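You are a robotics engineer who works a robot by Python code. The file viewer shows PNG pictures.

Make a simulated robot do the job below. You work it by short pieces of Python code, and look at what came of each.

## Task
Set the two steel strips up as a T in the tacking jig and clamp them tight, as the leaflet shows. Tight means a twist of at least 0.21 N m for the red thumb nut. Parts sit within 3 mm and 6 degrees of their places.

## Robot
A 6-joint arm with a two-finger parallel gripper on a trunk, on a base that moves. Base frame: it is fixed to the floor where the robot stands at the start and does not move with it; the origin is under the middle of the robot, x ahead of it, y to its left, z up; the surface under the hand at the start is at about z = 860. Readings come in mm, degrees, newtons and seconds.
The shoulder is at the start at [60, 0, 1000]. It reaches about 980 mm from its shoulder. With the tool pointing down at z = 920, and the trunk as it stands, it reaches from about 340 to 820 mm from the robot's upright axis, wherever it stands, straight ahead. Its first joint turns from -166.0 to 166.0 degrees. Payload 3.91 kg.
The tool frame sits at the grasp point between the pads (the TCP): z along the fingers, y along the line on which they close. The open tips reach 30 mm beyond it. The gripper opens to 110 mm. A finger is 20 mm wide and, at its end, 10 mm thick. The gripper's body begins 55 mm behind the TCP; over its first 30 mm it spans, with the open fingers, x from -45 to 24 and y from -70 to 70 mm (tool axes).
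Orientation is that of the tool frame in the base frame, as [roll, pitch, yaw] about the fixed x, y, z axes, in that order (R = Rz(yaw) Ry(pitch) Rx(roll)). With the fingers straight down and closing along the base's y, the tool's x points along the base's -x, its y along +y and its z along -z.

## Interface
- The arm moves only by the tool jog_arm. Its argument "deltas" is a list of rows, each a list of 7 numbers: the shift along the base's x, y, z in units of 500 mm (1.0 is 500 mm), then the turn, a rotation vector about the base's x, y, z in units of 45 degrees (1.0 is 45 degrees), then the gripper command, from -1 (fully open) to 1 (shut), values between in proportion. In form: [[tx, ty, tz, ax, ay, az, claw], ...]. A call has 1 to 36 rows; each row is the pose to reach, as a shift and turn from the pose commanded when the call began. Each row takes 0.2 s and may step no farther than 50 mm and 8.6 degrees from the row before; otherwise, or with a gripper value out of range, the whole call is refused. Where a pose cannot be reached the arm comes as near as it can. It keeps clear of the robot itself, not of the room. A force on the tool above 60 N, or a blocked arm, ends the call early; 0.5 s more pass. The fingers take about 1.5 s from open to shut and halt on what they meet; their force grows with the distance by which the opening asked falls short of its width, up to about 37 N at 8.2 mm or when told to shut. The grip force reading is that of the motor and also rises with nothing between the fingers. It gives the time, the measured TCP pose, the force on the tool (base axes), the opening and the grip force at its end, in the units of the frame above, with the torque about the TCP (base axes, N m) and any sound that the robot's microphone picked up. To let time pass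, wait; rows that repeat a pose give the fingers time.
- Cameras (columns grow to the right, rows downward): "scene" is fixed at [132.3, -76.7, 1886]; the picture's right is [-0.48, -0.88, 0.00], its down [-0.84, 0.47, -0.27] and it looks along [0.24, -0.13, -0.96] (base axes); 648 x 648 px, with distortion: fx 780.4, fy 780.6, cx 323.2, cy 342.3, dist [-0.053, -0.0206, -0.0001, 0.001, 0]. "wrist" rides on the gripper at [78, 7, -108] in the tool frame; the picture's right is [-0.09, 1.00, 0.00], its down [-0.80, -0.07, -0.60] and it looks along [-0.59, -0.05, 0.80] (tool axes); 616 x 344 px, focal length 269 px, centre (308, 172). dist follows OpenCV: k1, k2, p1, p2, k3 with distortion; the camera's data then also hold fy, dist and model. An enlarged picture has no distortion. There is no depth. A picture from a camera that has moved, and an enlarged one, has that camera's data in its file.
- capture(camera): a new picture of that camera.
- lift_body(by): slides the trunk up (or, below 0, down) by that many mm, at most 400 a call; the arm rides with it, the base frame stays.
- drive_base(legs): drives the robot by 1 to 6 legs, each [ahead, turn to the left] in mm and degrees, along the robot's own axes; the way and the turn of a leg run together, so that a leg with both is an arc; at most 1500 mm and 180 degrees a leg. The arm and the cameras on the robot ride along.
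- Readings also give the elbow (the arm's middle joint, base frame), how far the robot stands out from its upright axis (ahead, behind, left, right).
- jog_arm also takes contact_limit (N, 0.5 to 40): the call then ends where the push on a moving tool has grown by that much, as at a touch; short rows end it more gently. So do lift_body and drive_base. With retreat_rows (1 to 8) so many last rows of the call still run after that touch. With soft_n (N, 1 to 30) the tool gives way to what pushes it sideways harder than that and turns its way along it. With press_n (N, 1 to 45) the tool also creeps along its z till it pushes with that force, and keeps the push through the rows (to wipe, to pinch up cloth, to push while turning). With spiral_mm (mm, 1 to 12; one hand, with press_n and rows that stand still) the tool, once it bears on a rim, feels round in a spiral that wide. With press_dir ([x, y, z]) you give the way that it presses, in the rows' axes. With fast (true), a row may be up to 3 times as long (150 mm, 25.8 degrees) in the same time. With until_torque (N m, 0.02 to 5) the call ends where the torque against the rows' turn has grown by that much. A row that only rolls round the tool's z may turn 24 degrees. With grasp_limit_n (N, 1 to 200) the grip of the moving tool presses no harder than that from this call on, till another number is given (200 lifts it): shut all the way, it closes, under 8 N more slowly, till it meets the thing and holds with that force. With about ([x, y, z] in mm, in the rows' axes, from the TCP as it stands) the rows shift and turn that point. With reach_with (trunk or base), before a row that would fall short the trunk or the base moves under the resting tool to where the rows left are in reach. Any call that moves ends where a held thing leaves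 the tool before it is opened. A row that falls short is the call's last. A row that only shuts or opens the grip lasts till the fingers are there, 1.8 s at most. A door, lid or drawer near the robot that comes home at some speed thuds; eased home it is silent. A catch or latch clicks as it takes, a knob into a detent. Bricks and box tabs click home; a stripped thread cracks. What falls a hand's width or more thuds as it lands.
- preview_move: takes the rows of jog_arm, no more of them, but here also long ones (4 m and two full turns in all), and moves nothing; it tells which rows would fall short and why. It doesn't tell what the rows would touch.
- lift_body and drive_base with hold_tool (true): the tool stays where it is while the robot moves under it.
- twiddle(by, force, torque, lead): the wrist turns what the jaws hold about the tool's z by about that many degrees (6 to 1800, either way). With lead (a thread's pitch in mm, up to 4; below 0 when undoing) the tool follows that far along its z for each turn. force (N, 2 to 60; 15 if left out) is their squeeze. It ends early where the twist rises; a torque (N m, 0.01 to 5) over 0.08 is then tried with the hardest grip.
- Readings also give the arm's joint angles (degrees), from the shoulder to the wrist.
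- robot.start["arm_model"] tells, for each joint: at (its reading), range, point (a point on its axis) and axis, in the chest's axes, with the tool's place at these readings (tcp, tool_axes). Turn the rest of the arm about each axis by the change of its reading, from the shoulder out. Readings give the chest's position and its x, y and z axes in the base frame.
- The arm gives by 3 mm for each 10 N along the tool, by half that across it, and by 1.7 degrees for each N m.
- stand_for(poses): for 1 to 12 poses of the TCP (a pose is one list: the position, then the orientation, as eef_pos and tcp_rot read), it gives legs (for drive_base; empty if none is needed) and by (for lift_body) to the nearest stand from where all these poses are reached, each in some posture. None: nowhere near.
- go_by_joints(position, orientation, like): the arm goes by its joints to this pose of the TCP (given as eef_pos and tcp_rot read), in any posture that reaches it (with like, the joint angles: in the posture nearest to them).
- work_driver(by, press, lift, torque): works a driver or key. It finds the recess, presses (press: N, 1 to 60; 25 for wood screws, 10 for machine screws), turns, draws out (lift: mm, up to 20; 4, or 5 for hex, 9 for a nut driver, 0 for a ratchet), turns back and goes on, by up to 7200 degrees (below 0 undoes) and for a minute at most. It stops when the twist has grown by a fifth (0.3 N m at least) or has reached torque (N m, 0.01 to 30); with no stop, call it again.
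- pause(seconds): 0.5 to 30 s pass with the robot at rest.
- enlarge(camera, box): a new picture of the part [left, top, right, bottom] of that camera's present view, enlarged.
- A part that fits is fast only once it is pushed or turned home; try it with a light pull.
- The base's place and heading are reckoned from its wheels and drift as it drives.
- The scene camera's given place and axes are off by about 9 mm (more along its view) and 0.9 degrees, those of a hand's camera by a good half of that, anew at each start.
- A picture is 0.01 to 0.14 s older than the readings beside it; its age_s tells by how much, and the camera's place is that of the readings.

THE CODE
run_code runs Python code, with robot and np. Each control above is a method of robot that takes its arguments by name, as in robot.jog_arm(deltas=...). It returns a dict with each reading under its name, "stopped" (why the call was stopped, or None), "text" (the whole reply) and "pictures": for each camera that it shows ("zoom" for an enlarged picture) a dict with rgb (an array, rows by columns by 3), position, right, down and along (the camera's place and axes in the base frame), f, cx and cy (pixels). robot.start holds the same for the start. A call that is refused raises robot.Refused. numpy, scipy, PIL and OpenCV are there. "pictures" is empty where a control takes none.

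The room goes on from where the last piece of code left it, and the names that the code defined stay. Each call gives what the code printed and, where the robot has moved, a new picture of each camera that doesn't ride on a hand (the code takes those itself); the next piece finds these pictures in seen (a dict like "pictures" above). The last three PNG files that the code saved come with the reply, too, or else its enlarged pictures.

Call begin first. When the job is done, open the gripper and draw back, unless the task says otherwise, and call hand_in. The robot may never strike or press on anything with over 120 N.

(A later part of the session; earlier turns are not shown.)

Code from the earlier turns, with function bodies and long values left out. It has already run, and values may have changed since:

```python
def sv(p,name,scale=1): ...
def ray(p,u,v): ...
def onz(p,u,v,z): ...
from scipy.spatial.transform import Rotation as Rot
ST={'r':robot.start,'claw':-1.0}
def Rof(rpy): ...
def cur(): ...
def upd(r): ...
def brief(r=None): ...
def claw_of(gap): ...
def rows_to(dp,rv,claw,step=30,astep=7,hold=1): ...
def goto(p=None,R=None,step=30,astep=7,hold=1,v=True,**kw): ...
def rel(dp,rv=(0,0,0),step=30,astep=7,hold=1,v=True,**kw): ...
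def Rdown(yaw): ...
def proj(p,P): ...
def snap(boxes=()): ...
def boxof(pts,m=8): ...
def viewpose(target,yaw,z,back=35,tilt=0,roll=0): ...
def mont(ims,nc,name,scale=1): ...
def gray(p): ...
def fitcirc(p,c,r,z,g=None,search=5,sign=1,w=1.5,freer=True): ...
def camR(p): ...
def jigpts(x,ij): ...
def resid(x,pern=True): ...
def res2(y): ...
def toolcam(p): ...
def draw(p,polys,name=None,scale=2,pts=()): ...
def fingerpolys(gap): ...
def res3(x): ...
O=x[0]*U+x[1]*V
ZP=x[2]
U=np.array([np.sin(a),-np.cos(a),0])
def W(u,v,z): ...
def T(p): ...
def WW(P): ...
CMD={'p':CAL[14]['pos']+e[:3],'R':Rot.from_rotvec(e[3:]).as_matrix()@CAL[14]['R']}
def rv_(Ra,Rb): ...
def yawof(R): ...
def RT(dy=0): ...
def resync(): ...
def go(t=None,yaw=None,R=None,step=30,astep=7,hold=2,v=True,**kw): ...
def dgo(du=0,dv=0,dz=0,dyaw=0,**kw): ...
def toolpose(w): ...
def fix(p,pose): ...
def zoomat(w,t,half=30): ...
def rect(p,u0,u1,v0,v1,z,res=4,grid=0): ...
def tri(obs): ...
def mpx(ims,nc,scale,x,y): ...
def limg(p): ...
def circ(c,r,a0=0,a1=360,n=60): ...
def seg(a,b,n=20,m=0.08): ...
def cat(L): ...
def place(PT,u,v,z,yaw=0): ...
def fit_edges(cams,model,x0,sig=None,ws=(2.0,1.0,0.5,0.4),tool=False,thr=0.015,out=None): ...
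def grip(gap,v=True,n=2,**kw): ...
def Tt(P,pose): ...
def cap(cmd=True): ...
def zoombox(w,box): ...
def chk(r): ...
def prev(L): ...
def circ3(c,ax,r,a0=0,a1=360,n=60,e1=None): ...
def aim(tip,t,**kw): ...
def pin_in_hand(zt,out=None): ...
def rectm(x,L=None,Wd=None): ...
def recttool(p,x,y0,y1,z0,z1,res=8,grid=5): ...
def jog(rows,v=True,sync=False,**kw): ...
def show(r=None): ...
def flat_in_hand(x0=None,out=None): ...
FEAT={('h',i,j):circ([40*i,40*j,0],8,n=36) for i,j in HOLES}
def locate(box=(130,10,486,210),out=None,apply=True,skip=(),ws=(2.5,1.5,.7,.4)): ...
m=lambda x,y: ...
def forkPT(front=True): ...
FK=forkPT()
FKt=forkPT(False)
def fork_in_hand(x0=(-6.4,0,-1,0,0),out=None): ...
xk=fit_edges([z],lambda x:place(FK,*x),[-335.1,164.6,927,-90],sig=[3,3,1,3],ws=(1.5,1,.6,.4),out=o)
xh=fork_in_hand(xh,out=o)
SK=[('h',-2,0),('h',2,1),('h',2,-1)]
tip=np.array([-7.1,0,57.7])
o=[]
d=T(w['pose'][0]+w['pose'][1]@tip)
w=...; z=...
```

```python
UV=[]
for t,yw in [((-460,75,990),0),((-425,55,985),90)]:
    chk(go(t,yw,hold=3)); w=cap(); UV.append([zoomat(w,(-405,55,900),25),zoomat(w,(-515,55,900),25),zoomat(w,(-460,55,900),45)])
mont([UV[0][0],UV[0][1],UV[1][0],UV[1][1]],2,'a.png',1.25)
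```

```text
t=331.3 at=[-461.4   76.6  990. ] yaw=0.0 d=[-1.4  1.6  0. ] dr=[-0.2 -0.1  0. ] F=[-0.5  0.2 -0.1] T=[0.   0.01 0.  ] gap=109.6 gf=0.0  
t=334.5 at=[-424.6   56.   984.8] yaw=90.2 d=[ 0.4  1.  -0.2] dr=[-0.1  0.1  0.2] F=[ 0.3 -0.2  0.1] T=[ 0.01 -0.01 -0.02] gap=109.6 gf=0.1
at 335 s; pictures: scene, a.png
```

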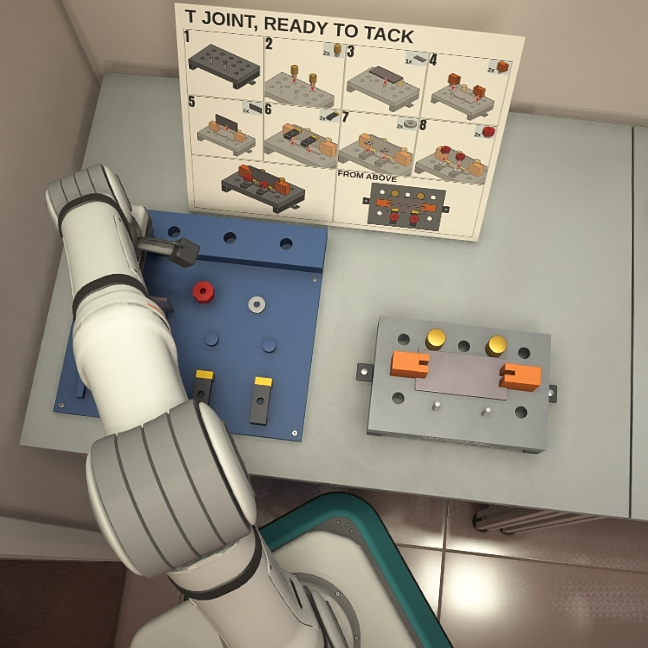

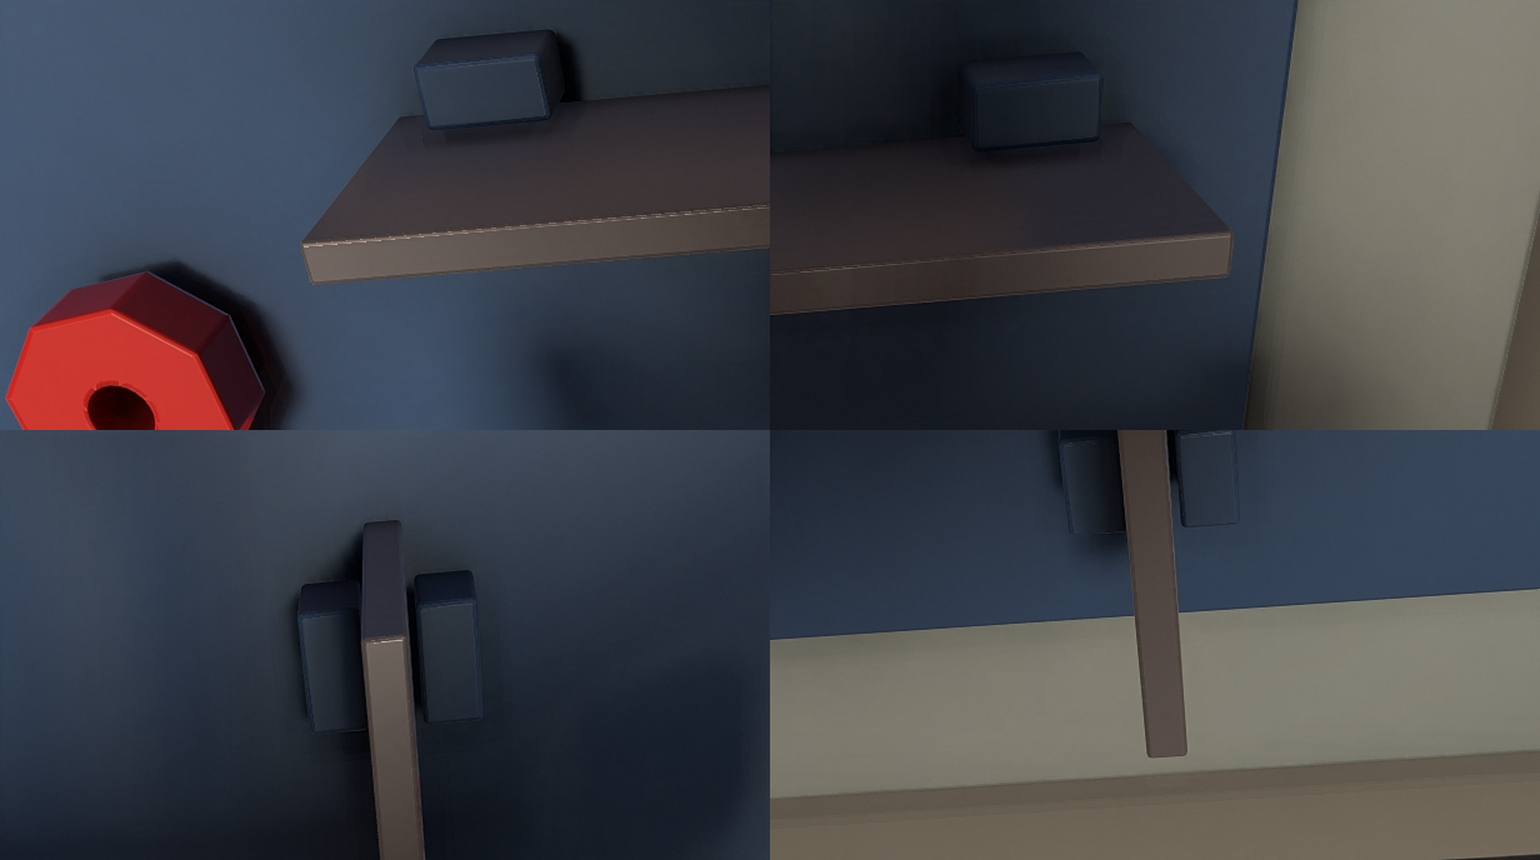

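```python
ims=[UV[0][0],UV[0][1],UV[1][0],UV[1][1]]; m=lambda x,y: mpx(ims,2,1.25,x,y)
for n,L in [('top FR',[(302,243),(409,637)]),('top BR',[(312,285),(363,641)]),('bot FR',[(400,117),(401,520)]),('top FL',[(1234,231),(1188,755)]),('top BL',[(1230,277),(1147,757)])]:
    print(n,tri([m(*q) for q in L]))
print(T(onz(*m(1130,123),865)))
def upm(x,t=5.0,H=50,L=120):
    # x: centre of top face, yaw
    c=[(-L/2,-t/2,0),(L/2,-t/2,0),(L/2,t/2,0),(-L/2,t/2,0)]
    return place(cat([seg(c[k],c[(k+1)%4],60 if k%2==0 else 10,0.02 if k%2==0 else .2) for k in range(4)]),*x[:4])
o=[]; xu=fit_edges([UV[1][0],UV[1][1]],lambda x:upm([x[0],x[1],914.5,x[2]],x[3],L=x[4]),[-460.3,55,0,4.8,120],ws=(1.5,1,.6,.4),out=o); print(xu)
grip(24)
chk(go((-460.2,55,955),90,step=10,hold=3))
w=cap(); z=zoombox(w,[100,0,516,232]); z2=zoomat(w,(-405,55,900),20)
print(fit_edges([z,z2],lambda x:upm([x[0],x[1],914.5,x[2]],xu[0][3]),[-460.3,55,0],ws=(1.5,1,.6,.4),out=o))
mont(o,2,'a.png')
```

```text
top FR (array([-399.54,   52.29,  915.14]), array([0.21, 0.21]))
top BR (array([-399.44,   57.07,  915.28]), array([0.04, 0.04]))
bot FR (array([-399.53,   52.35,  865.43]), array([0.1, 0.1]))
top FL (array([-519.25,   52.27,  915.05]), array([0.21, 0.21]))
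top BL (array([-519.51,   57.29,  914.7 ]), array([0.21, 0.21]))
[-519.332   52.776  865.   ]
(array([-459.738,   54.661,    0.065,    5.229,  119.918]), np.float64(0.33))
t=336.3 at=[-424.8   56.3  984.5] yaw=90.0 d=[ 0.2  1.3 -0.5] dr=[0.4 0.1 0. ] F=[0.  0.1 0.1] T=[-0.02 -0.03  0.  ] gap=24.1 gf=0.1  
t=338.0 at=[-461.8   53.8  954.8] yaw=90.0 d=[-1.6 -1.2 -0.2] dr=[0.4 0.1 0. ] F=[ 0.2 -0.1  0.1] T=[ 0.02 -0.02  0.  ] gap=24.1 gf=0.1  
(array([-459.238,   55.507,   -0.127]), np.float64(0.39))
at 338 s; pictures: scene, a.png
```

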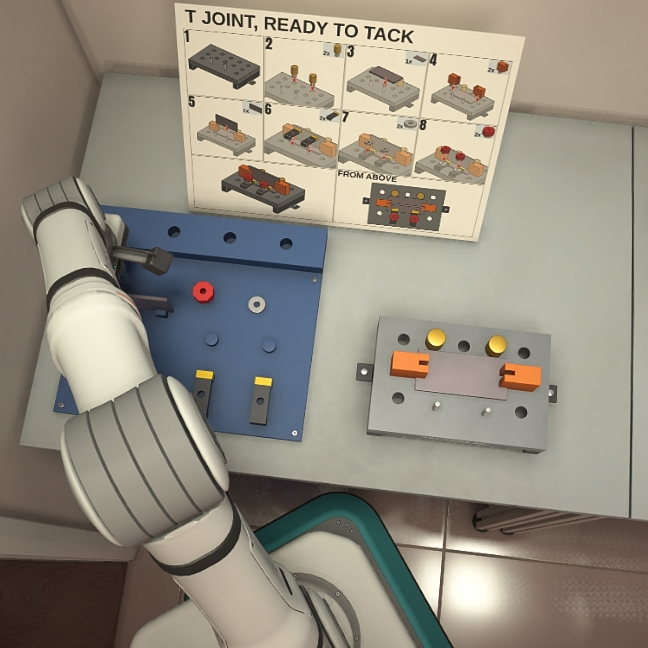

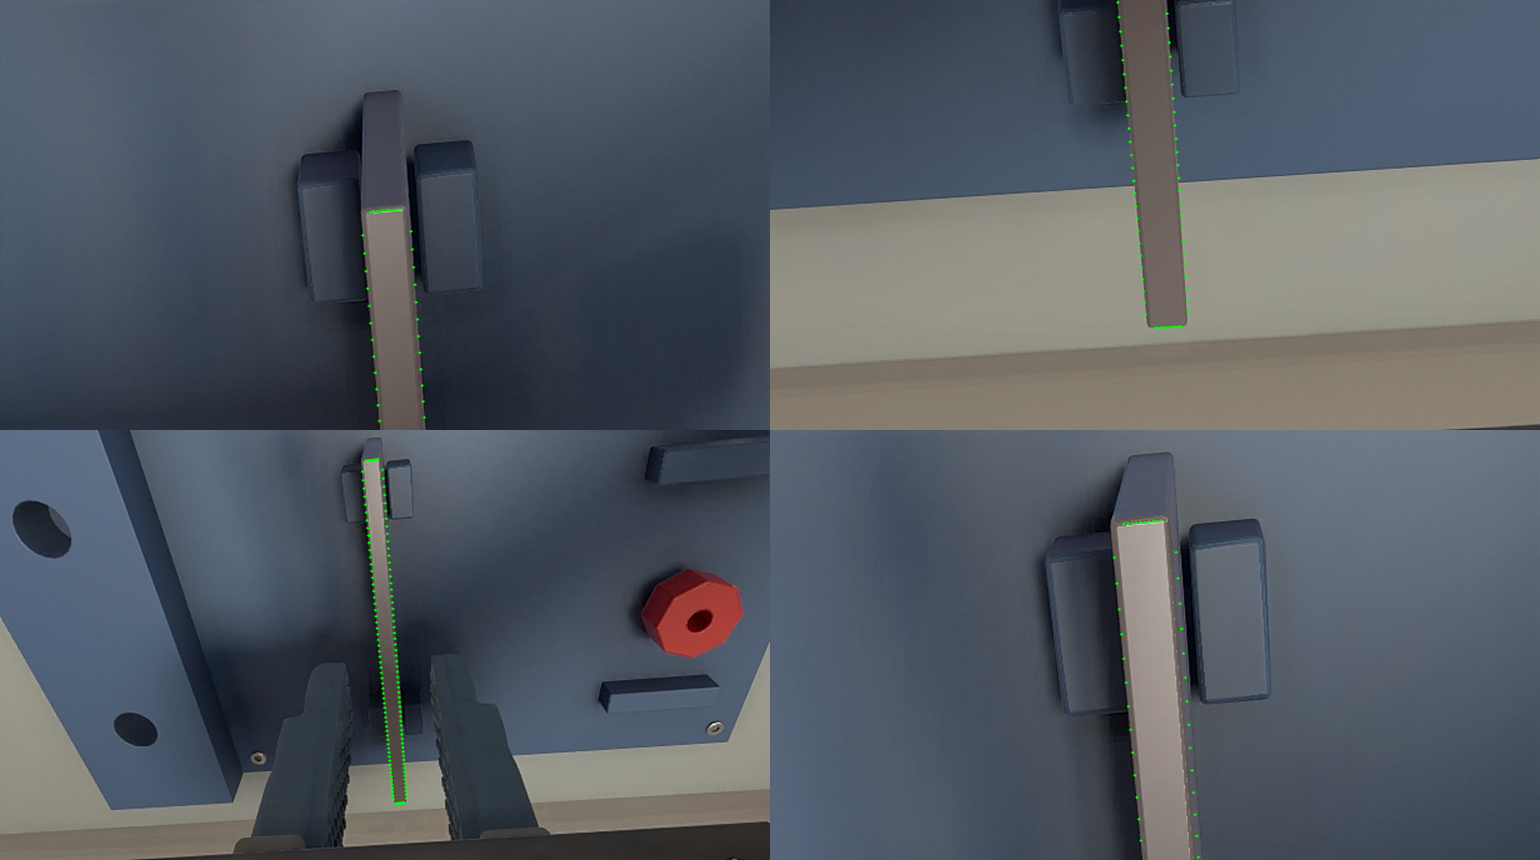

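```python
CMD['R']=Rot.from_rotvec(np.radians(0.25)*U).as_matrix()@CMD['R']
chk(go((-459.0,55.5,917),90,step=5,contact_limit=4))
w=cap(); za=zoombox(w,[240,0,360,67])
grip(0)
w=cap(); zb=zoombox(w,[240,0,360,67])
chk(dgo(dz=18,step=3,contact_limit=10)); chk(dgo(dz=30,step=8))
w=cap(); zc=zoombox(w,[240,0,360,67]); zd=zoombox(w,[100,0,516,232])
def upbox(x,t=5,H=50,L=120):
    return [[(x[0]+sx*L/2,x[1]+sy*t/2,x[2]+h) for sx,sy in[(1,1),(1,-1),(-1,-1),(-1,1)]] for h in(0,H)]
mont([draw(toolcam(z_),upbox([0,0,2]),scale=1.25) for z_ in(za,zb,zc,zd)],2,'a.png')
```

```text
t=340.2 at=[-460.7   56.   917.7] yaw=89.9 d=[-1.7  0.5  0.7] dr=[-0.2  0.  -0.1] F=[-0.3 -0.2  0. ] T=[0.01 0.01 0.04] gap=24.1 gf=0.0  
t=341.2 at=[-460.8   56.   917.5] yaw=89.9 d=[-1.8  0.5  0.5] dr=[-0.2  0.  -0.1] F=[ 0.1 -0.3  0.4] T=[ 0.01 -0.01  0.01] gap=4.8 gf=36.4  
t=343.2 at=[-458.2   55.4  935.6] yaw=90.1 d=[ 0.8 -0.1  0.6] dr=[-0.2  0.1  0.1] F=[-0.   0.  -2.5] T=[ 0.    0.01 -0.01] gap=4.8 gf=37.1  
t=344.6 at=[-458.    55.7  964.3] yaw=89.9 d=[ 1.   0.2 -0.7] dr=[-0.1 -0.1 -0.1] F=[ 0.1 -0.1 -2. ] T=[-0.01  0.01  0.04] gap=4.8 gf=36.7
at 345 s; pictures: scene, a.png
```

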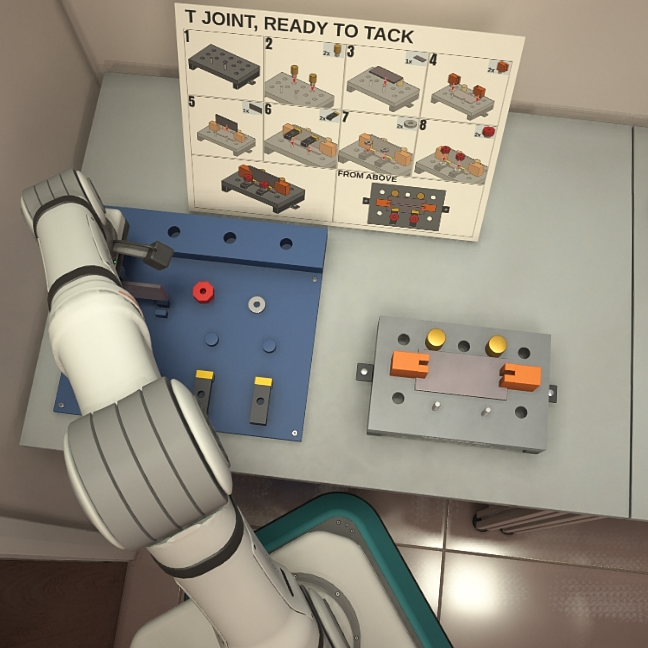

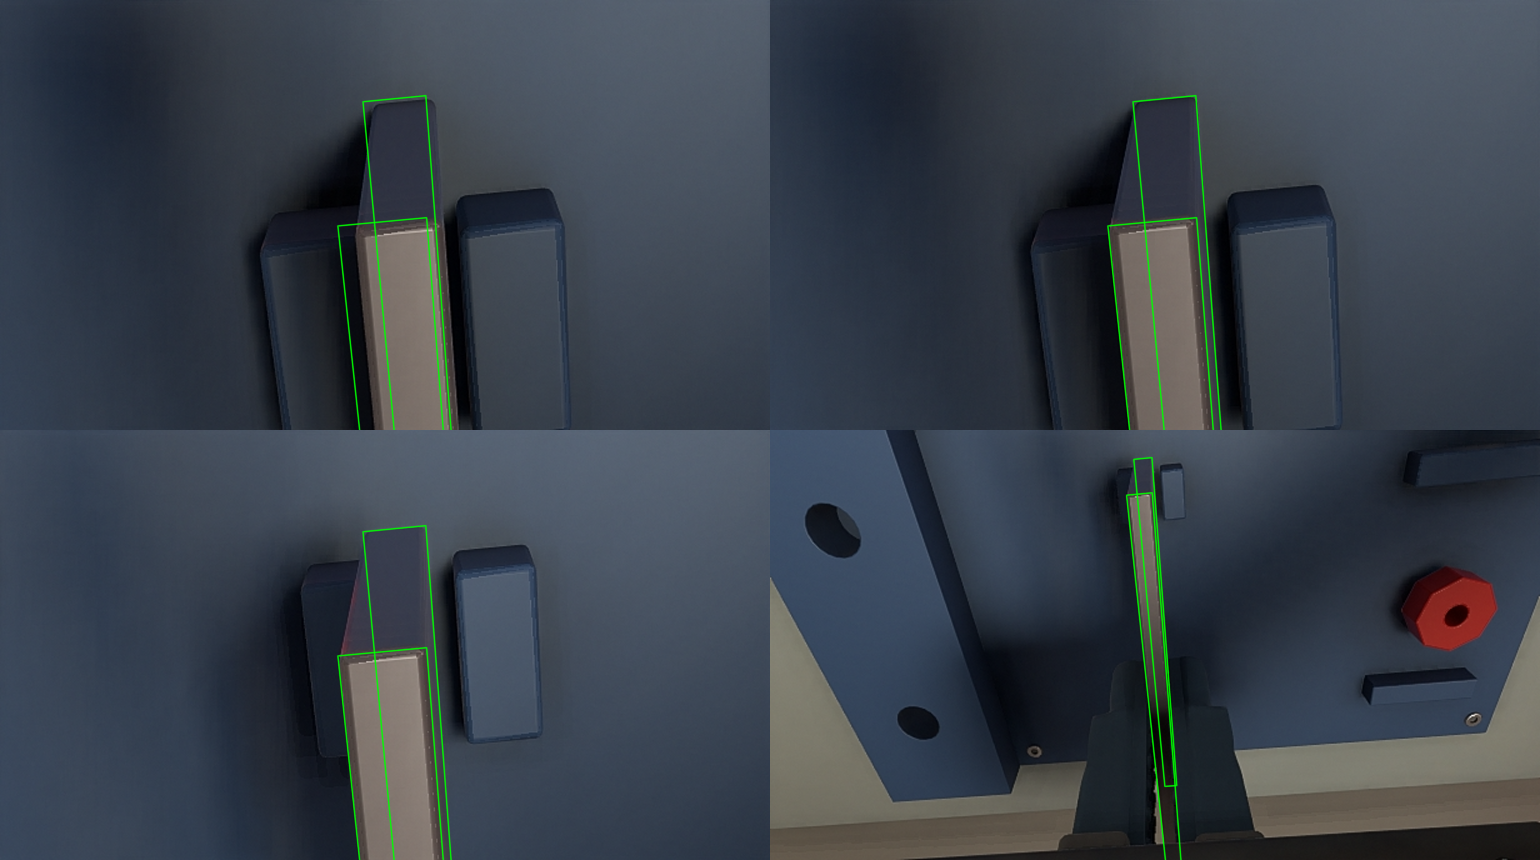

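```python
chk(go((-330,20,975),90,step=12)); chk(go((-200,0,1004),90,step=12)); chk(go((0,0,1004),90,step=12))
chk(go((0,0,999),90,step=3,hold=3))
SK=[('s',-1),('p',-1),('h',-2,1)]
o=[]; e,w,z=locate(box=(100,0,516,232),out=o); print(T(CMD['p']),yawof(w['pose'][1]), T(O+w['pose'][1][:,2]))
zc=zoombox(w,[240,0,360,67])
im=draw(toolcam(zc),upbox([0,0,2]),scale=1.25)
def strip_ends(w):
    p,R=w['pose']; return T(p+R@[60,0,52]),T(p+R@[-60,0,52])
print(strip_ends(w))
sl=[WW([(47.9,3.2,944),(60.8,3.2,944),(60.8,-2.8,944),(47.9,-2.8,944)])]
mont(o+[im,draw(zc,sl,scale=1.25)],2,'a.png')
```

```text
t=347.5 at=[-331.6   19.7  974.7] yaw=90.0 d=[-1.6 -0.3 -0.3] dr=[-0.1 -0.   0. ] F=[ 0.3  0.  -2.4] T=[-0.01  0.07  0.02] gap=4.8 gf=37.4  
t=350.4 at=[-201.2    0.1 1003.6] yaw=90.0 d=[-1.2  0.1 -0.4] dr=[-0.1 -0.   0. ] F=[-0.1 -0.1 -2.1] T=[ 0.01 -0.02  0.02] gap=4.8 gf=37.3  
t=354.3 at=[   0.4   -0.6 1003.5] yaw=89.9 d=[ 0.4 -0.6 -0.5] dr=[-0.3 -0.1 -0.1] F=[ 0.4 -0.2 -1.9] T=[-0.    0.04  0.04] gap=4.8 gf=36.7  
t=355.4 at=[ -0.5  -0.3 998.8] yaw=89.9 d=[-0.5 -0.3 -0.2] dr=[-0.2 -0.1 -0.1] F=[-0.  -0.  -2.3] T=[ 0.    0.   -0.03] gap=4.8 gf=37.5  
locate: true-CMD [-0.1   0.06  0.32] yaw err 0.08 inl 0.46
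[ -0.103   0.058 999.317] 90.09020391231422 [ 0.001 -0.003 -1.   ]
(array([ 59.961,  -0.025, 947.391]), array([-60.039,  -0.214, 947.244]))
at 355 s; pictures: scene, a.png
```

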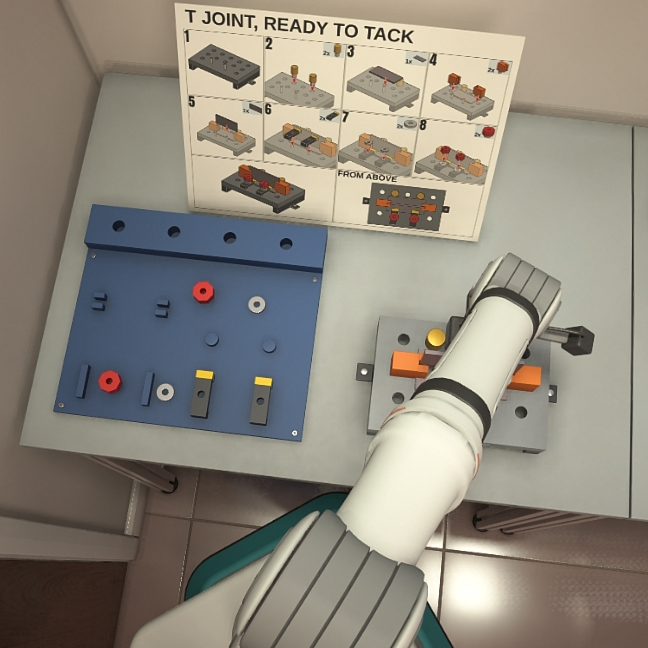

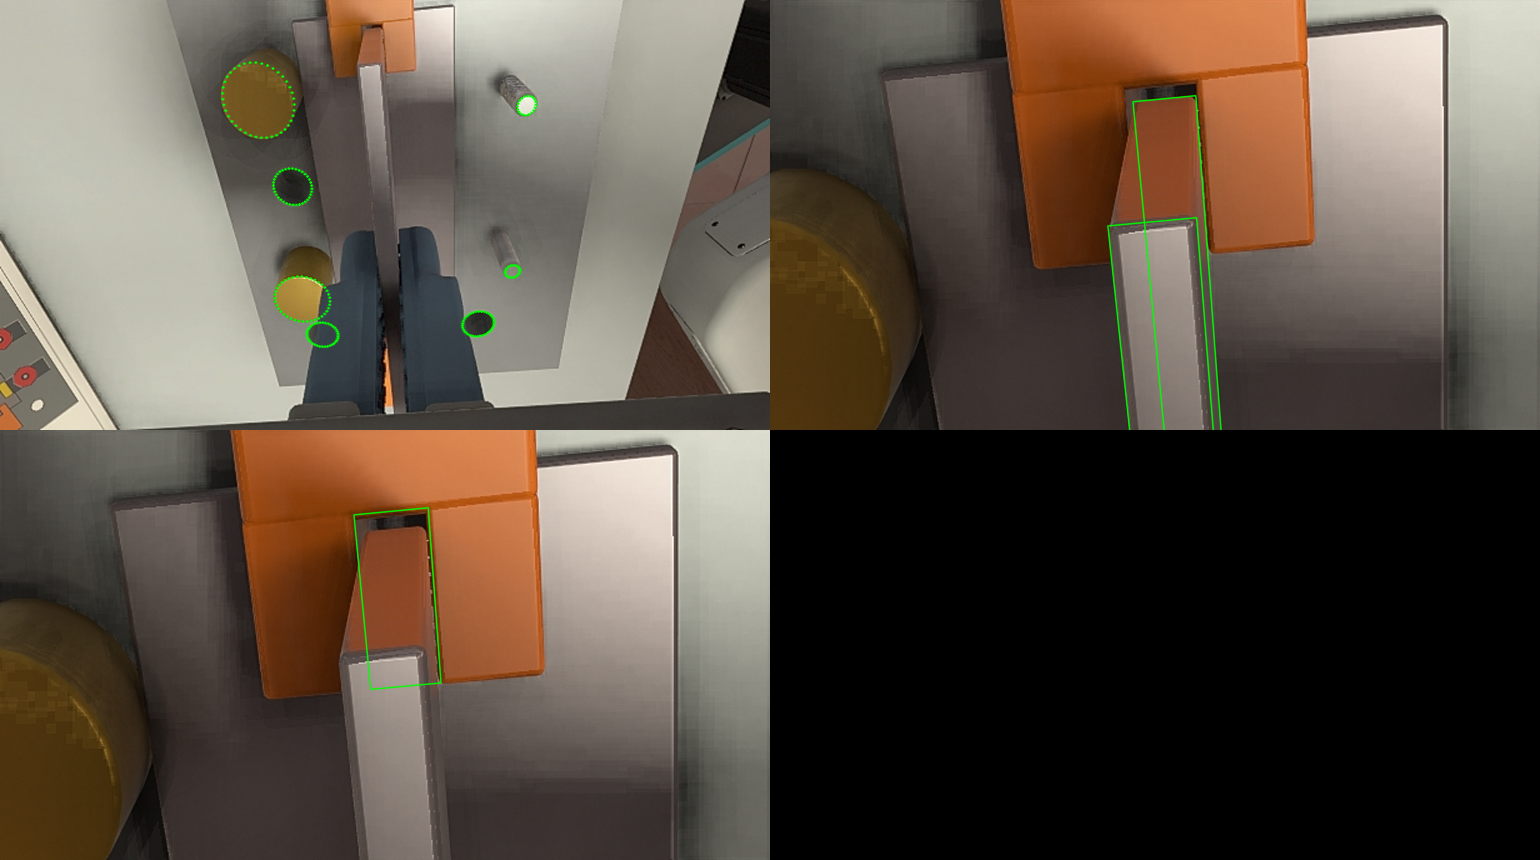

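```python
r=go((0,0.4,997.5),step=1); e,w,z=locate(box=(100,0,516,232)); print(strip_ends(w))
r=dgo(dz=-8,step=0.7,contact_limit=3)
o=[]; e,w,z=locate(box=(100,0,516,232),apply=False); print(strip_ends(w))
zc=zoombox(w,[240,0,360,67]); o.append(draw(toolcam(zc),upbox([0,0,2]),scale=1.25))
if not r['stopped']:
    r=go((T(CMD['p'])[0],T(CMD['p'])[1],958.5),step=1.3,contact_limit=6)
    e,w,z=locate(box=(100,0,516,232),apply=False,out=o); print(strip_ends(w))
mont(o,2,'a.png')
```

```text
t=356.3 at=[ -1.7   0.5 997.3] yaw=89.9 d=[-1.7  0.1 -0.2] dr=[-0.2 -0.1 -0.1] F=[ 0.1 -0.1 -1.9] T=[-0.01 -0.05  0.  ] gap=4.8 gf=36.7  
locate: true-CMD [-0.45 -0.29  0.42] yaw err 0.05 inl 0.47
(array([ 59.565,   0.049, 945.945]), array([-60.435,  -0.162, 945.902]))
t=359.3 at=[ -1.4   0.6 988.6] yaw=90.0 d=[-0.9  0.5 -1.3] dr=[-0.1 -0.   0. ] F=[-0.2 -0.3 -2.4] T=[0.04 0.07 0.  ] gap=4.8 gf=36.9  
locate: true-CMD [-0.32  0.58 -0.79] yaw err -0.03 inl 0.47
(array([ 59.209,   0.637, 937.117]), array([-60.791,   0.485, 937.151]))
t=364.9 at=[ -0.    0.8 961.5] yaw=90.0 d=[0.4 0.7 0. ] dr=[-0.2 -0.   0. ] F=[-0.3  0.  -1.8] T=[-0.01 -0.01 -0.01] gap=4.8 gf=36.5 STOP stopped in row 26: the force on the tool changed by as much as was asked; the commanded pose now lies on the row's line, as far along as the tool got 
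locate: true-CMD [-0.42  0.56 -0.76] yaw err 0.01 inl 0.44
(array([ 59.123,   0.533, 908.738]), array([-60.876,   0.306, 908.746]))
at 365 s; pictures: scene, a.png
```

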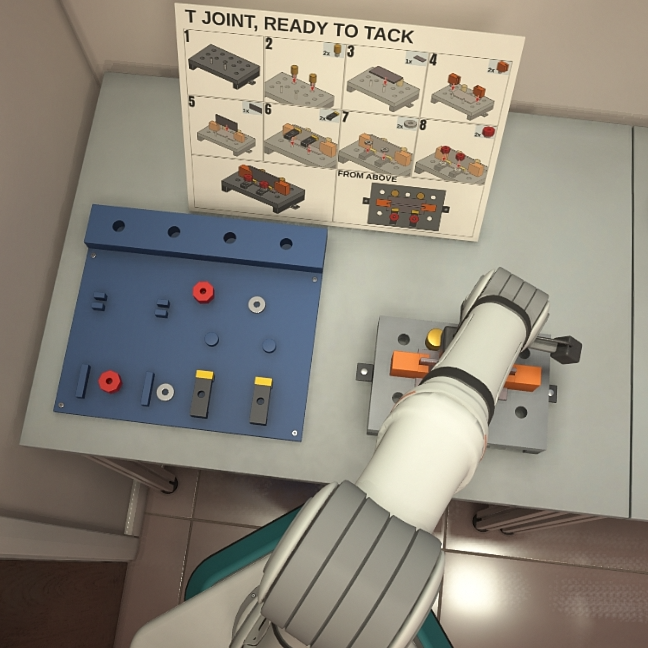

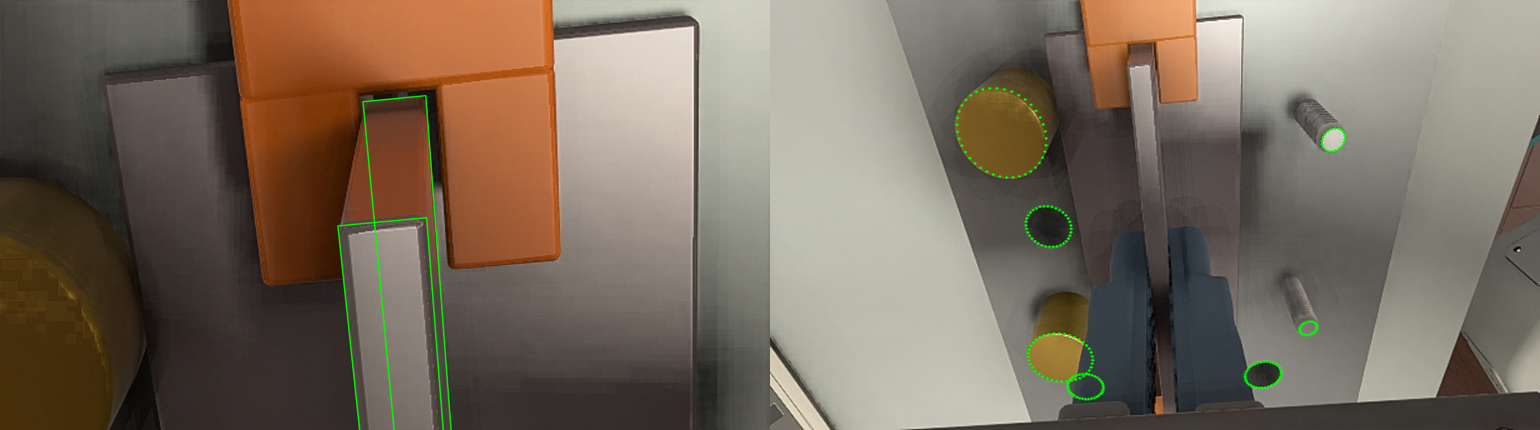

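```python
grip(26); chk(dgo(dz=45,step=8))
chk(go((0,-25,1015),0)); grip(110); o=[]
e,w,z=locate(out=o,box=(100,0,516,232),skip=[('h',0,1),('p',1),('p',-1)]); z=zoomat(w,(0,0,940),45)
print(fit_edges([z],lambda x:upm([x[0],x[1],959,x[2]],4.8),[-0.8,0.4,0],ws=(1.5,1,.6,.4),out=o))
mont(o,2,'b.png')
CV=[]
for t,yw in [((-300,-70,1010),0),((-300,-70,965),0),((-275,-60,965),80),((-325,-60,965),-80)]:
    chk(go(t,yw,hold=3)); w=cap()
    if t[2]<1000: CV.append([zoomat(w,(-341,-57,875),38),zoomat(w,(-261,-57,875),38)])
mont(sum(CV,[]),2,'a.png',1.25)
```

```text
t=365.9 at=[ -0.    0.8 961.3] yaw=90.0 d=[ 0.4  0.7 -0.2] dr=[-0.2 -0.   0. ] F=[ 0.2  0.1 -0.7] T=[ 0.01 -0.    0.02] gap=25.6 gf=0.0  
t=367.8 at=[  -0.9    2.  1007.3] yaw=90.1 d=[-0.4  1.9  0.8] dr=[-0.2 -0.1  0.1] F=[ 0.1 -0.3  0.3] T=[ 0.    0.   -0.01] gap=25.6 gf=0.0  
t=370.9 at=[   0.9  -24.2 1014.8] yaw=-0.1 d=[ 0.9  0.8 -0.2] dr=[ 0.2  0.5 -0.1] F=[-0.1 -0.1  0.2] T=[-0.01 -0.05  0.  ] gap=25.6 gf=0.0  
t=372.7 at=[   0.4  -23.6 1012.9] yaw=-0.1 d=[ 0.4  1.4 -2.1] dr=[ 0.1  0.5 -0.1] F=[-0.1  0.2  0.2] T=[ 0.04 -0.02  0.  ] gap=109.8 gf=0.0  
locate: true-CMD [-0.03  0.73 -0.99] yaw err -0.03 inl 0.86
(array([-0.554,  0.343,  0.093]), np.float64(0.91))
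t=375.6 at=[-301.   -69.9 1009.3] yaw=-0.1 d=[-1.   0.1 -0.7] dr=[ 0.2  0.2 -0.1] F=[-0.5 -0.2  0. ] T=[0.02 0.02 0.  ] gap=109.8 gf=0.1  
t=376.7 at=[-300.   -70.1  965.6] yaw=-0.1 d=[ 0.  -0.1  0.6] dr=[ 0.1  0.2 -0.1] F=[-0.5  0.1 -0.2] T=[ 0.01 -0.   -0.02] gap=109.8 gf=0.2  
t=379.8 at=[-274.7  -59.9  964.4] yaw=80.0 d=[ 0.3  0.1 -0.6] dr=[-0.2  0.   0. ] F=[0.2 0.1 0.3] T=[0. 0. 0.] gap=109.8 gf=0.0  
t=385.1 at=[-323.9  -58.3  964.5] yaw=-79.9 d=[ 1.1  1.7 -0.5] dr=[0.1 0.4 0.1] F=[ 0.1 -0.1 -0. ] T=[-0.01  0.03  0.  ] gap=109.8 gf=0.0
at 385 s; pictures: scene, b.png, a.png
```

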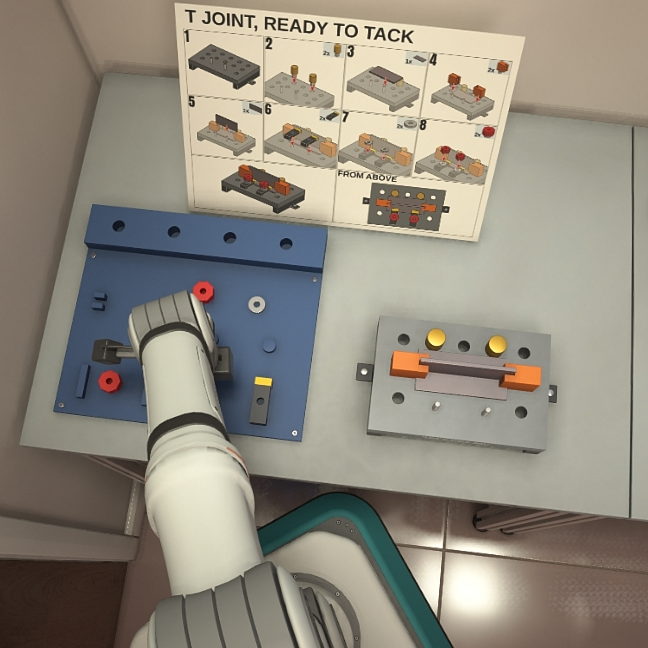

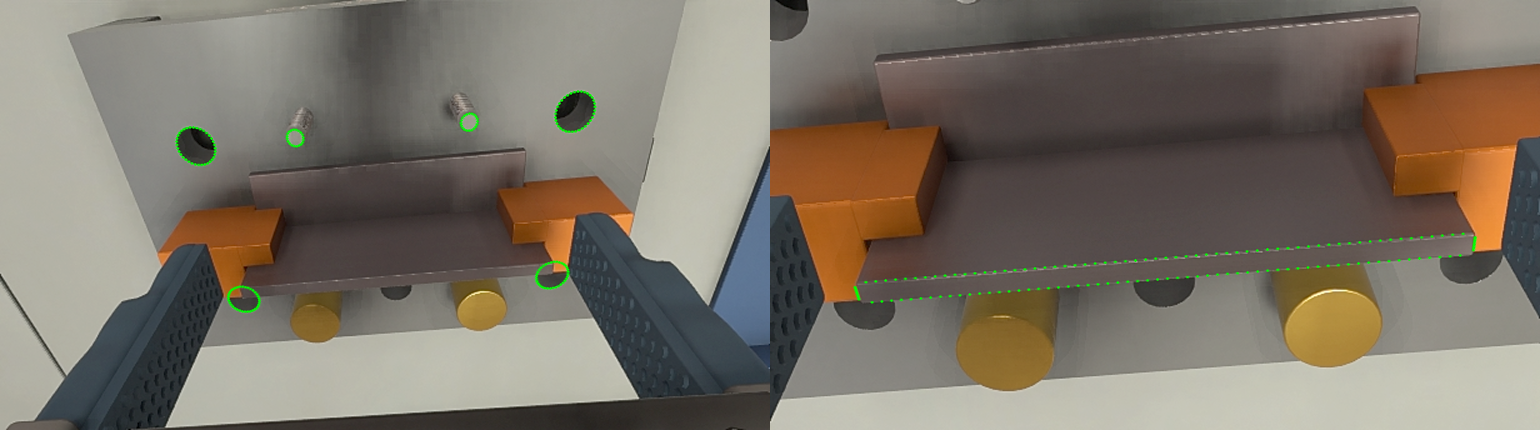

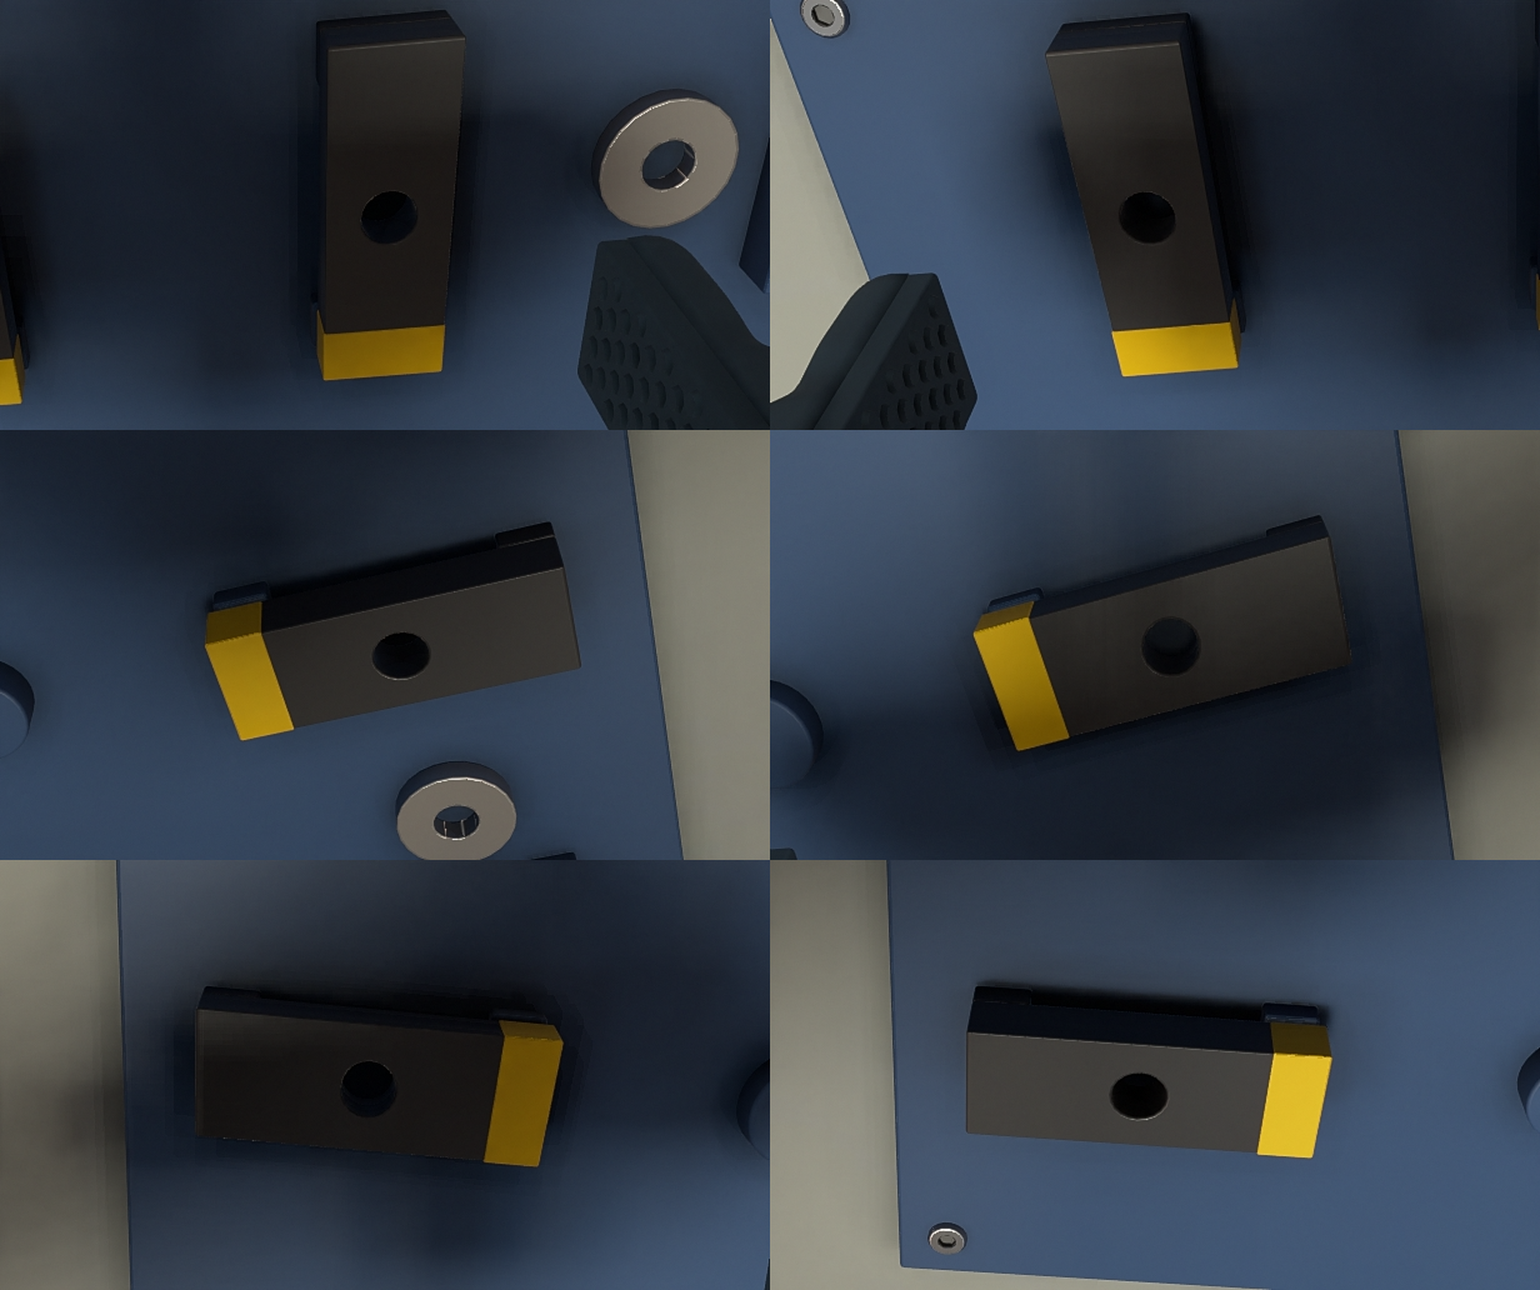

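```python
ims=sum(CV,[]); m=lambda x,y: mpx(ims,2,1.25,x,y)
for n,L in [('c1 heel R',[(328,51),(563,567),(195,1135)]),('c1 heel L',[(465,38),(581,667),(198,1010)]),('c1 nose R',[(324,380),(206,645),(539,1167)]),('c1 nose L',[(442,371),(242,741),(563,1043)]),('c1 yel R',[(325,334),(262,632),(484,1162)]),('c1 hole',[(389,217),(401,656),(368,1089)]),('c1 heel bot R',[(317,23),(551,522)]),('c1 yel bot R',[(317,311),(261,602)]),
 ('c2 heel R',[(1046,55),(1329,537),(966,1132)]),('c2 heel L',[(1180,42),(1352,664),(968,1033)]),('c2 nose R',[(1122,377),(974,632),(1312,1158)]),('c2 nose L',[(1238,368),(1018,751),(1332,1056)]),('c2 hole',[(1147,217),(1171,646),(1139,1096)]),('washer',[(668,165),(457,822)])]:
    print(n,tri([m(*q) for q in L]))
```

```text
c1 heel R (array([-329.28,  -89.41,  880.49]), array([0.65, 0.32, 0.65]))
c1 heel L (array([-350.7 ,  -89.37,  880.44]), array([0.49, 0.28, 0.36]))
c1 nose R (array([-329.1 ,  -27.8 ,  880.37]), array([0.3 , 0.2 , 0.16]))
c1 nose L (array([-351.16,  -27.96,  880.66]), array([0.29, 0.17, 0.27]))
c1 yel R (array([-329.12,  -37.81,  880.28]), array([0.41, 0.27, 0.23]))
c1 hole (array([-340.18,  -59.85,  880.2 ]), array([0.29, 0.18, 0.43]))
c1 heel bot R (array([-329.18,  -89.33,  866.33]), array([0.39, 0.39]))
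c1 yel bot R (array([-328.88,  -37.47,  871.3 ]), array([0.21, 0.21]))
c2 heel R (array([-249.66,  -89.39,  880.14]), array([0.65, 0.37, 0.5 ]))
c2 heel L (array([-271.21,  -89.43,  880.41]), array([0.48, 0.34, 0.21]))
c2 nose R (array([-249.14,  -27.74,  880.19]), array([0.54, 0.36, 0.25]))
c2 nose L (array([-271.46,  -27.7 ,  880.07]), array([0.5 , 0.24, 0.41]))
c2 hole (array([-260.17,  -59.81,  879.89]), array([0.41, 0.25, 0.26]))
washer (array([-390.55,  -60.81,  870.91]), array([0.15, 0.15]))
at 385 s; pictures: none, as the robot has not moved
```

```python
def clampPT(r=5):
    # local: +y toward nose, origin hole centre on the top face
    return cat([circ([0,0,0],r,n=40),seg((-11,-29.7,0),(11,-29.7,0),14,.12),seg((-11,32,0),(11,32,0),14,.12),seg((-11,22,0),(11,22,0),14,.12),seg((-11,-30,0),(-11,32,0),30,.05),seg((11,-30,0),(11,32,0),30,.05)])
CL=clampPT()
for k,uu in enumerate((-340.2,-260.2)):
    print(fit_edges([v[k] for v in CV],lambda x:place(clampPT(x[4]),*x[:4]),[uu,-59.8,880.2,0,5],ws=(1.5,1,.6,.5)))
grip(36)
def pick_clamp(uu):
    o=[]
    chk(go((uu,-59.8,960),0)); chk(go((uu,-59.8,925),0,step=12,hold=3))
    w=cap(); z=zoomat(w,(uu,-60,880),32)
    x,inl=fit_edges([z],lambda x:place(CL,*x),[uu,-59.8,880.2,0],sig=[3,3,0.6,3],ws=(1.5,1,.6,.4),out=o); print(x,inl)
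    chk(go((x[0],x[1],x[2]+18.3),x[3],step=4,contact_limit=4))
    grip(0); xh=clamp_in_hand()
    chk(dgo(dz=8,step=2)); chk(dgo(dz=50,step=10)); xh=clamp_in_hand(xh,out=o)
    return xh,o
RCL=np.array([[0,-1,0],[-1,0,0],[0,0,-1.]])  # clamp local -> tool (nose = -x)
def clamp_in_hand(x0=(0,0,18.3,0,0),out=None):
    w=cap(); z=zoombox(w,[190,70,426,202])
    def md(x):
        R=Rot.from_euler('zy',[x[3],x[4]],degrees=True).as_matrix()@RCL; return CL[0]@R.T+x[:3],CL[1]@R.T
    x,inl=fit_edges([z],md,x0,sig=[2,1,.6,1,.6],tool=True,ws=(1.5,1,.6,.4),out=out); print('clamp in hand',x,inl,'gap',ST['r']['finger_gap']); return x
xh,o=pick_clamp(-260.2); mont(o,2,'a.png')
```

```text
(array([-340.16 ,  -59.527,  879.873,    0.104,    4.819]), np.float64(0.55))
(array([-260.201,  -59.559,  879.773,    0.054,    4.855]), np.float64(0.58))
t=386.7 at=[-323.9  -58.3  964.3] yaw=-79.9 d=[ 1.1  1.7 -0.7] dr=[0.2 0.2 0.1] F=[-0.1 -0.2 -0.1] T=[-0.05 -0.03  0.02] gap=36.2 gf=0.0  
t=389.6 at=[-260.7  -58.6  960.2] yaw=-0.1 d=[-0.5  1.2  0.2] dr=[ 0.   0.4 -0.1] F=[0.7 0.2 0. ] T=[ 0.01 -0.03 -0.02] gap=36.2 gf=0.0  
t=390.9 at=[-260.   -60.2  924.4] yaw=-0.1 d=[ 0.2 -0.4 -0.6] dr=[ 0.   0.3 -0.1] F=[-0.   0.5 -0.2] T=[-0.02  0.01 -0.02] gap=36.2 gf=0.0  
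[-259.83   -59.652  880.323   -0.049] 0.75
t=392.9 at=[-259.7  -59.3  898. ] yaw=-0.1 d=[ 0.1  0.3 -0.6] dr=[ 0.   0.3 -0. ] F=[ 0.1 -0.   0.4] T=[ 0.01 -0.    0.03] gap=36.2 gf=0.1  
t=394.1 at=[-259.7  -59.3  897.8] yaw=-0.1 d=[ 0.1  0.3 -0.8] dr=[ 0.   0.3 -0. ] F=[-0.3 -0.1 -0. ] T=[-0.01 -0.01  0.02] gap=21.2 gf=36.7  
clamp in hand [-0.259 -0.004 19.692 -0.278 -0.848] 0.73 gap 21.2
t=395.4 at=[-260.   -60.2  906.3] yaw=-0.1 d=[-0.2 -0.6 -0.3] dr=[ 0.   0.3 -0. ] F=[ 0.4  0.1 -1.1] T=[0.02 0.04 0.03] gap=21.2 gf=36.9  
t=396.9 at=[-260.3  -60.6  957. ] yaw=-0.1 d=[-0.4 -1.   0.4] dr=[ 0.   0.3 -0. ] F=[ 0.4 -0.6 -0.6] T=[ 0.02 -0.01  0.  ] gap=21.2 gf=36.4  
clamp in hand [ 0.529 -0.03  19.046  0.04  -1.894] 0.77 gap 21.2
at 397 s; pictures: scene, a.png
```

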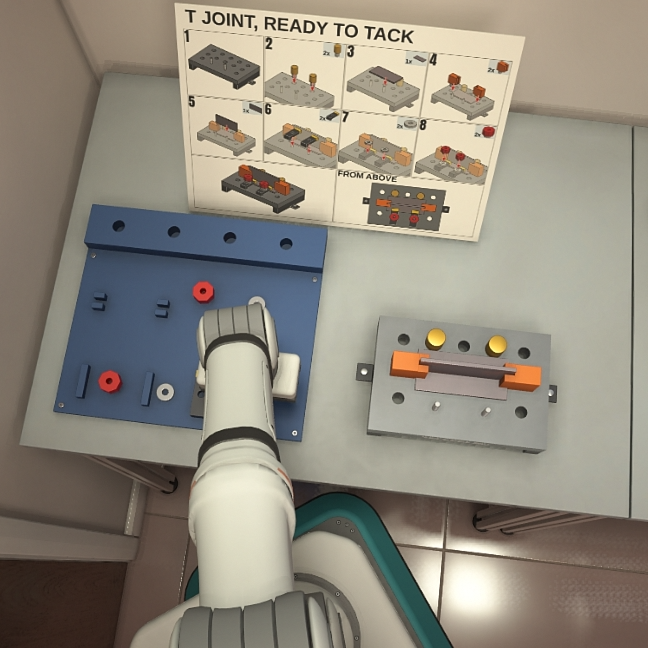

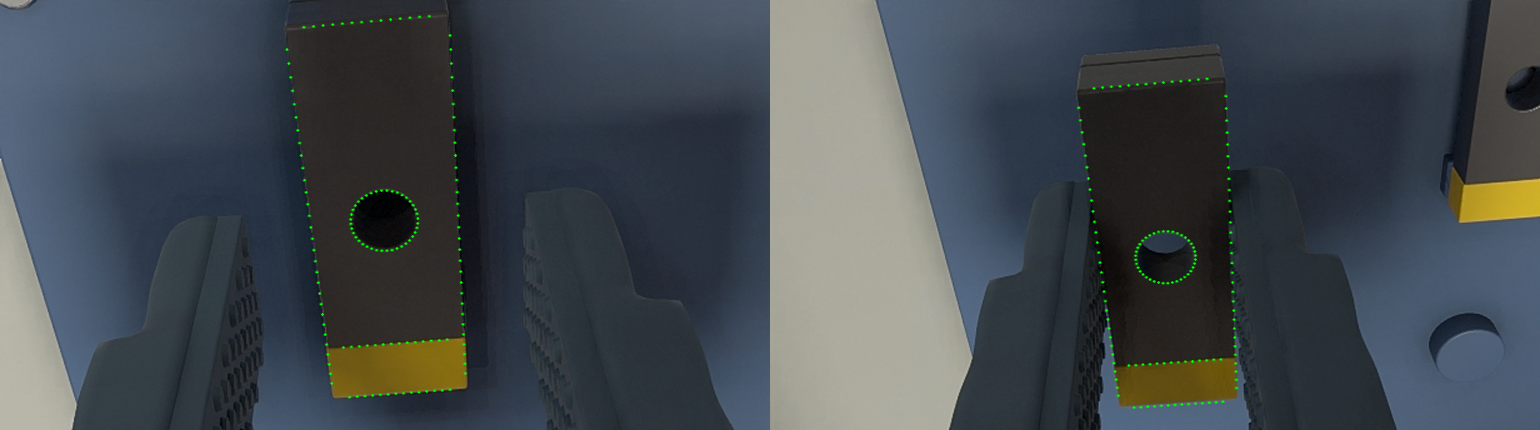

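```python
SK=[('h',0,1),('p',1),('p',-1),('h',2,1),('h',-2,1)]
def over_stud(s_,hole,skip):
    o=[]
    chk(go((-200,-62,975),0,step=12)); chk(go((32*s_,-62,975),0,step=12))
    chk(aim(hole,(32*s_,-48,932+18),step=5,hold=3))
    e,w,z=locate(box=(100,0,516,232),skip=skip,out=o); print('hole at',T(CMD['p']+w['pose'][1]@hole))
    chk(aim(hole,(32*s_,-48,932+12),step=2,hold=3,contact_limit=3))
    e,w,z=locate(box=(100,0,516,232),skip=skip+[('s',s_)],out=o); print('hole at',T(CMD['p']+w['pose'][1]@hole),yawof(w['pose'][1]))
    return o
hole=np.array([0.3,0,18.8])
o=over_stud(1,hole,SK); mont(o,2,'a.png')
```

```text
t=398.7 at=[-198.9  -61.2  975.6] yaw=-0.1 d=[1.1 0.8 0.6] dr=[ 0.   0.2 -0.1] F=[ 0.6 -0.3 -1. ] T=[ 0.01  0.05 -0.01] gap=21.2 gf=37.5  
t=403.2 at=[ 32.  -61.8 975.6] yaw=-0.1 d=[-0.   0.2  0.6] dr=[ 0.   0.3 -0.1] F=[-0.   0.2 -1.2] T=[-0.02 -0.03  0.01] gap=21.2 gf=37.1  
t=404.7 at=[ 30.5 -48.1 968.2] yaw=-0.1 d=[-1.6 -0.4 -0.6] dr=[ 0.   0.3 -0.1] F=[-0.1  0.  -1.2] T=[-0.01 -0.02  0.03] gap=21.2 gf=36.9  
locate: true-CMD [-0.45 -0.2   0.07] yaw err -0.03 inl 0.87
hole at [ 31.559 -48.198 950.067]
t=406.3 at=[ 32.4 -47.8 962.7] yaw=-0.1 d=[ 0.3 -0.1 -0.1] dr=[ 0.   0.3 -0.1] F=[ 0.1  0.2 -1. ] T=[ 0.01 -0.    0.01] gap=21.2 gf=36.9  
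locate: true-CMD [ 0.11 -0.11  0.38] yaw err -0.07 inl 1.03
hole at [ 32.114 -48.111 944.385] -0.13860998120063073
at 406 s; pictures: scene, a.png
```

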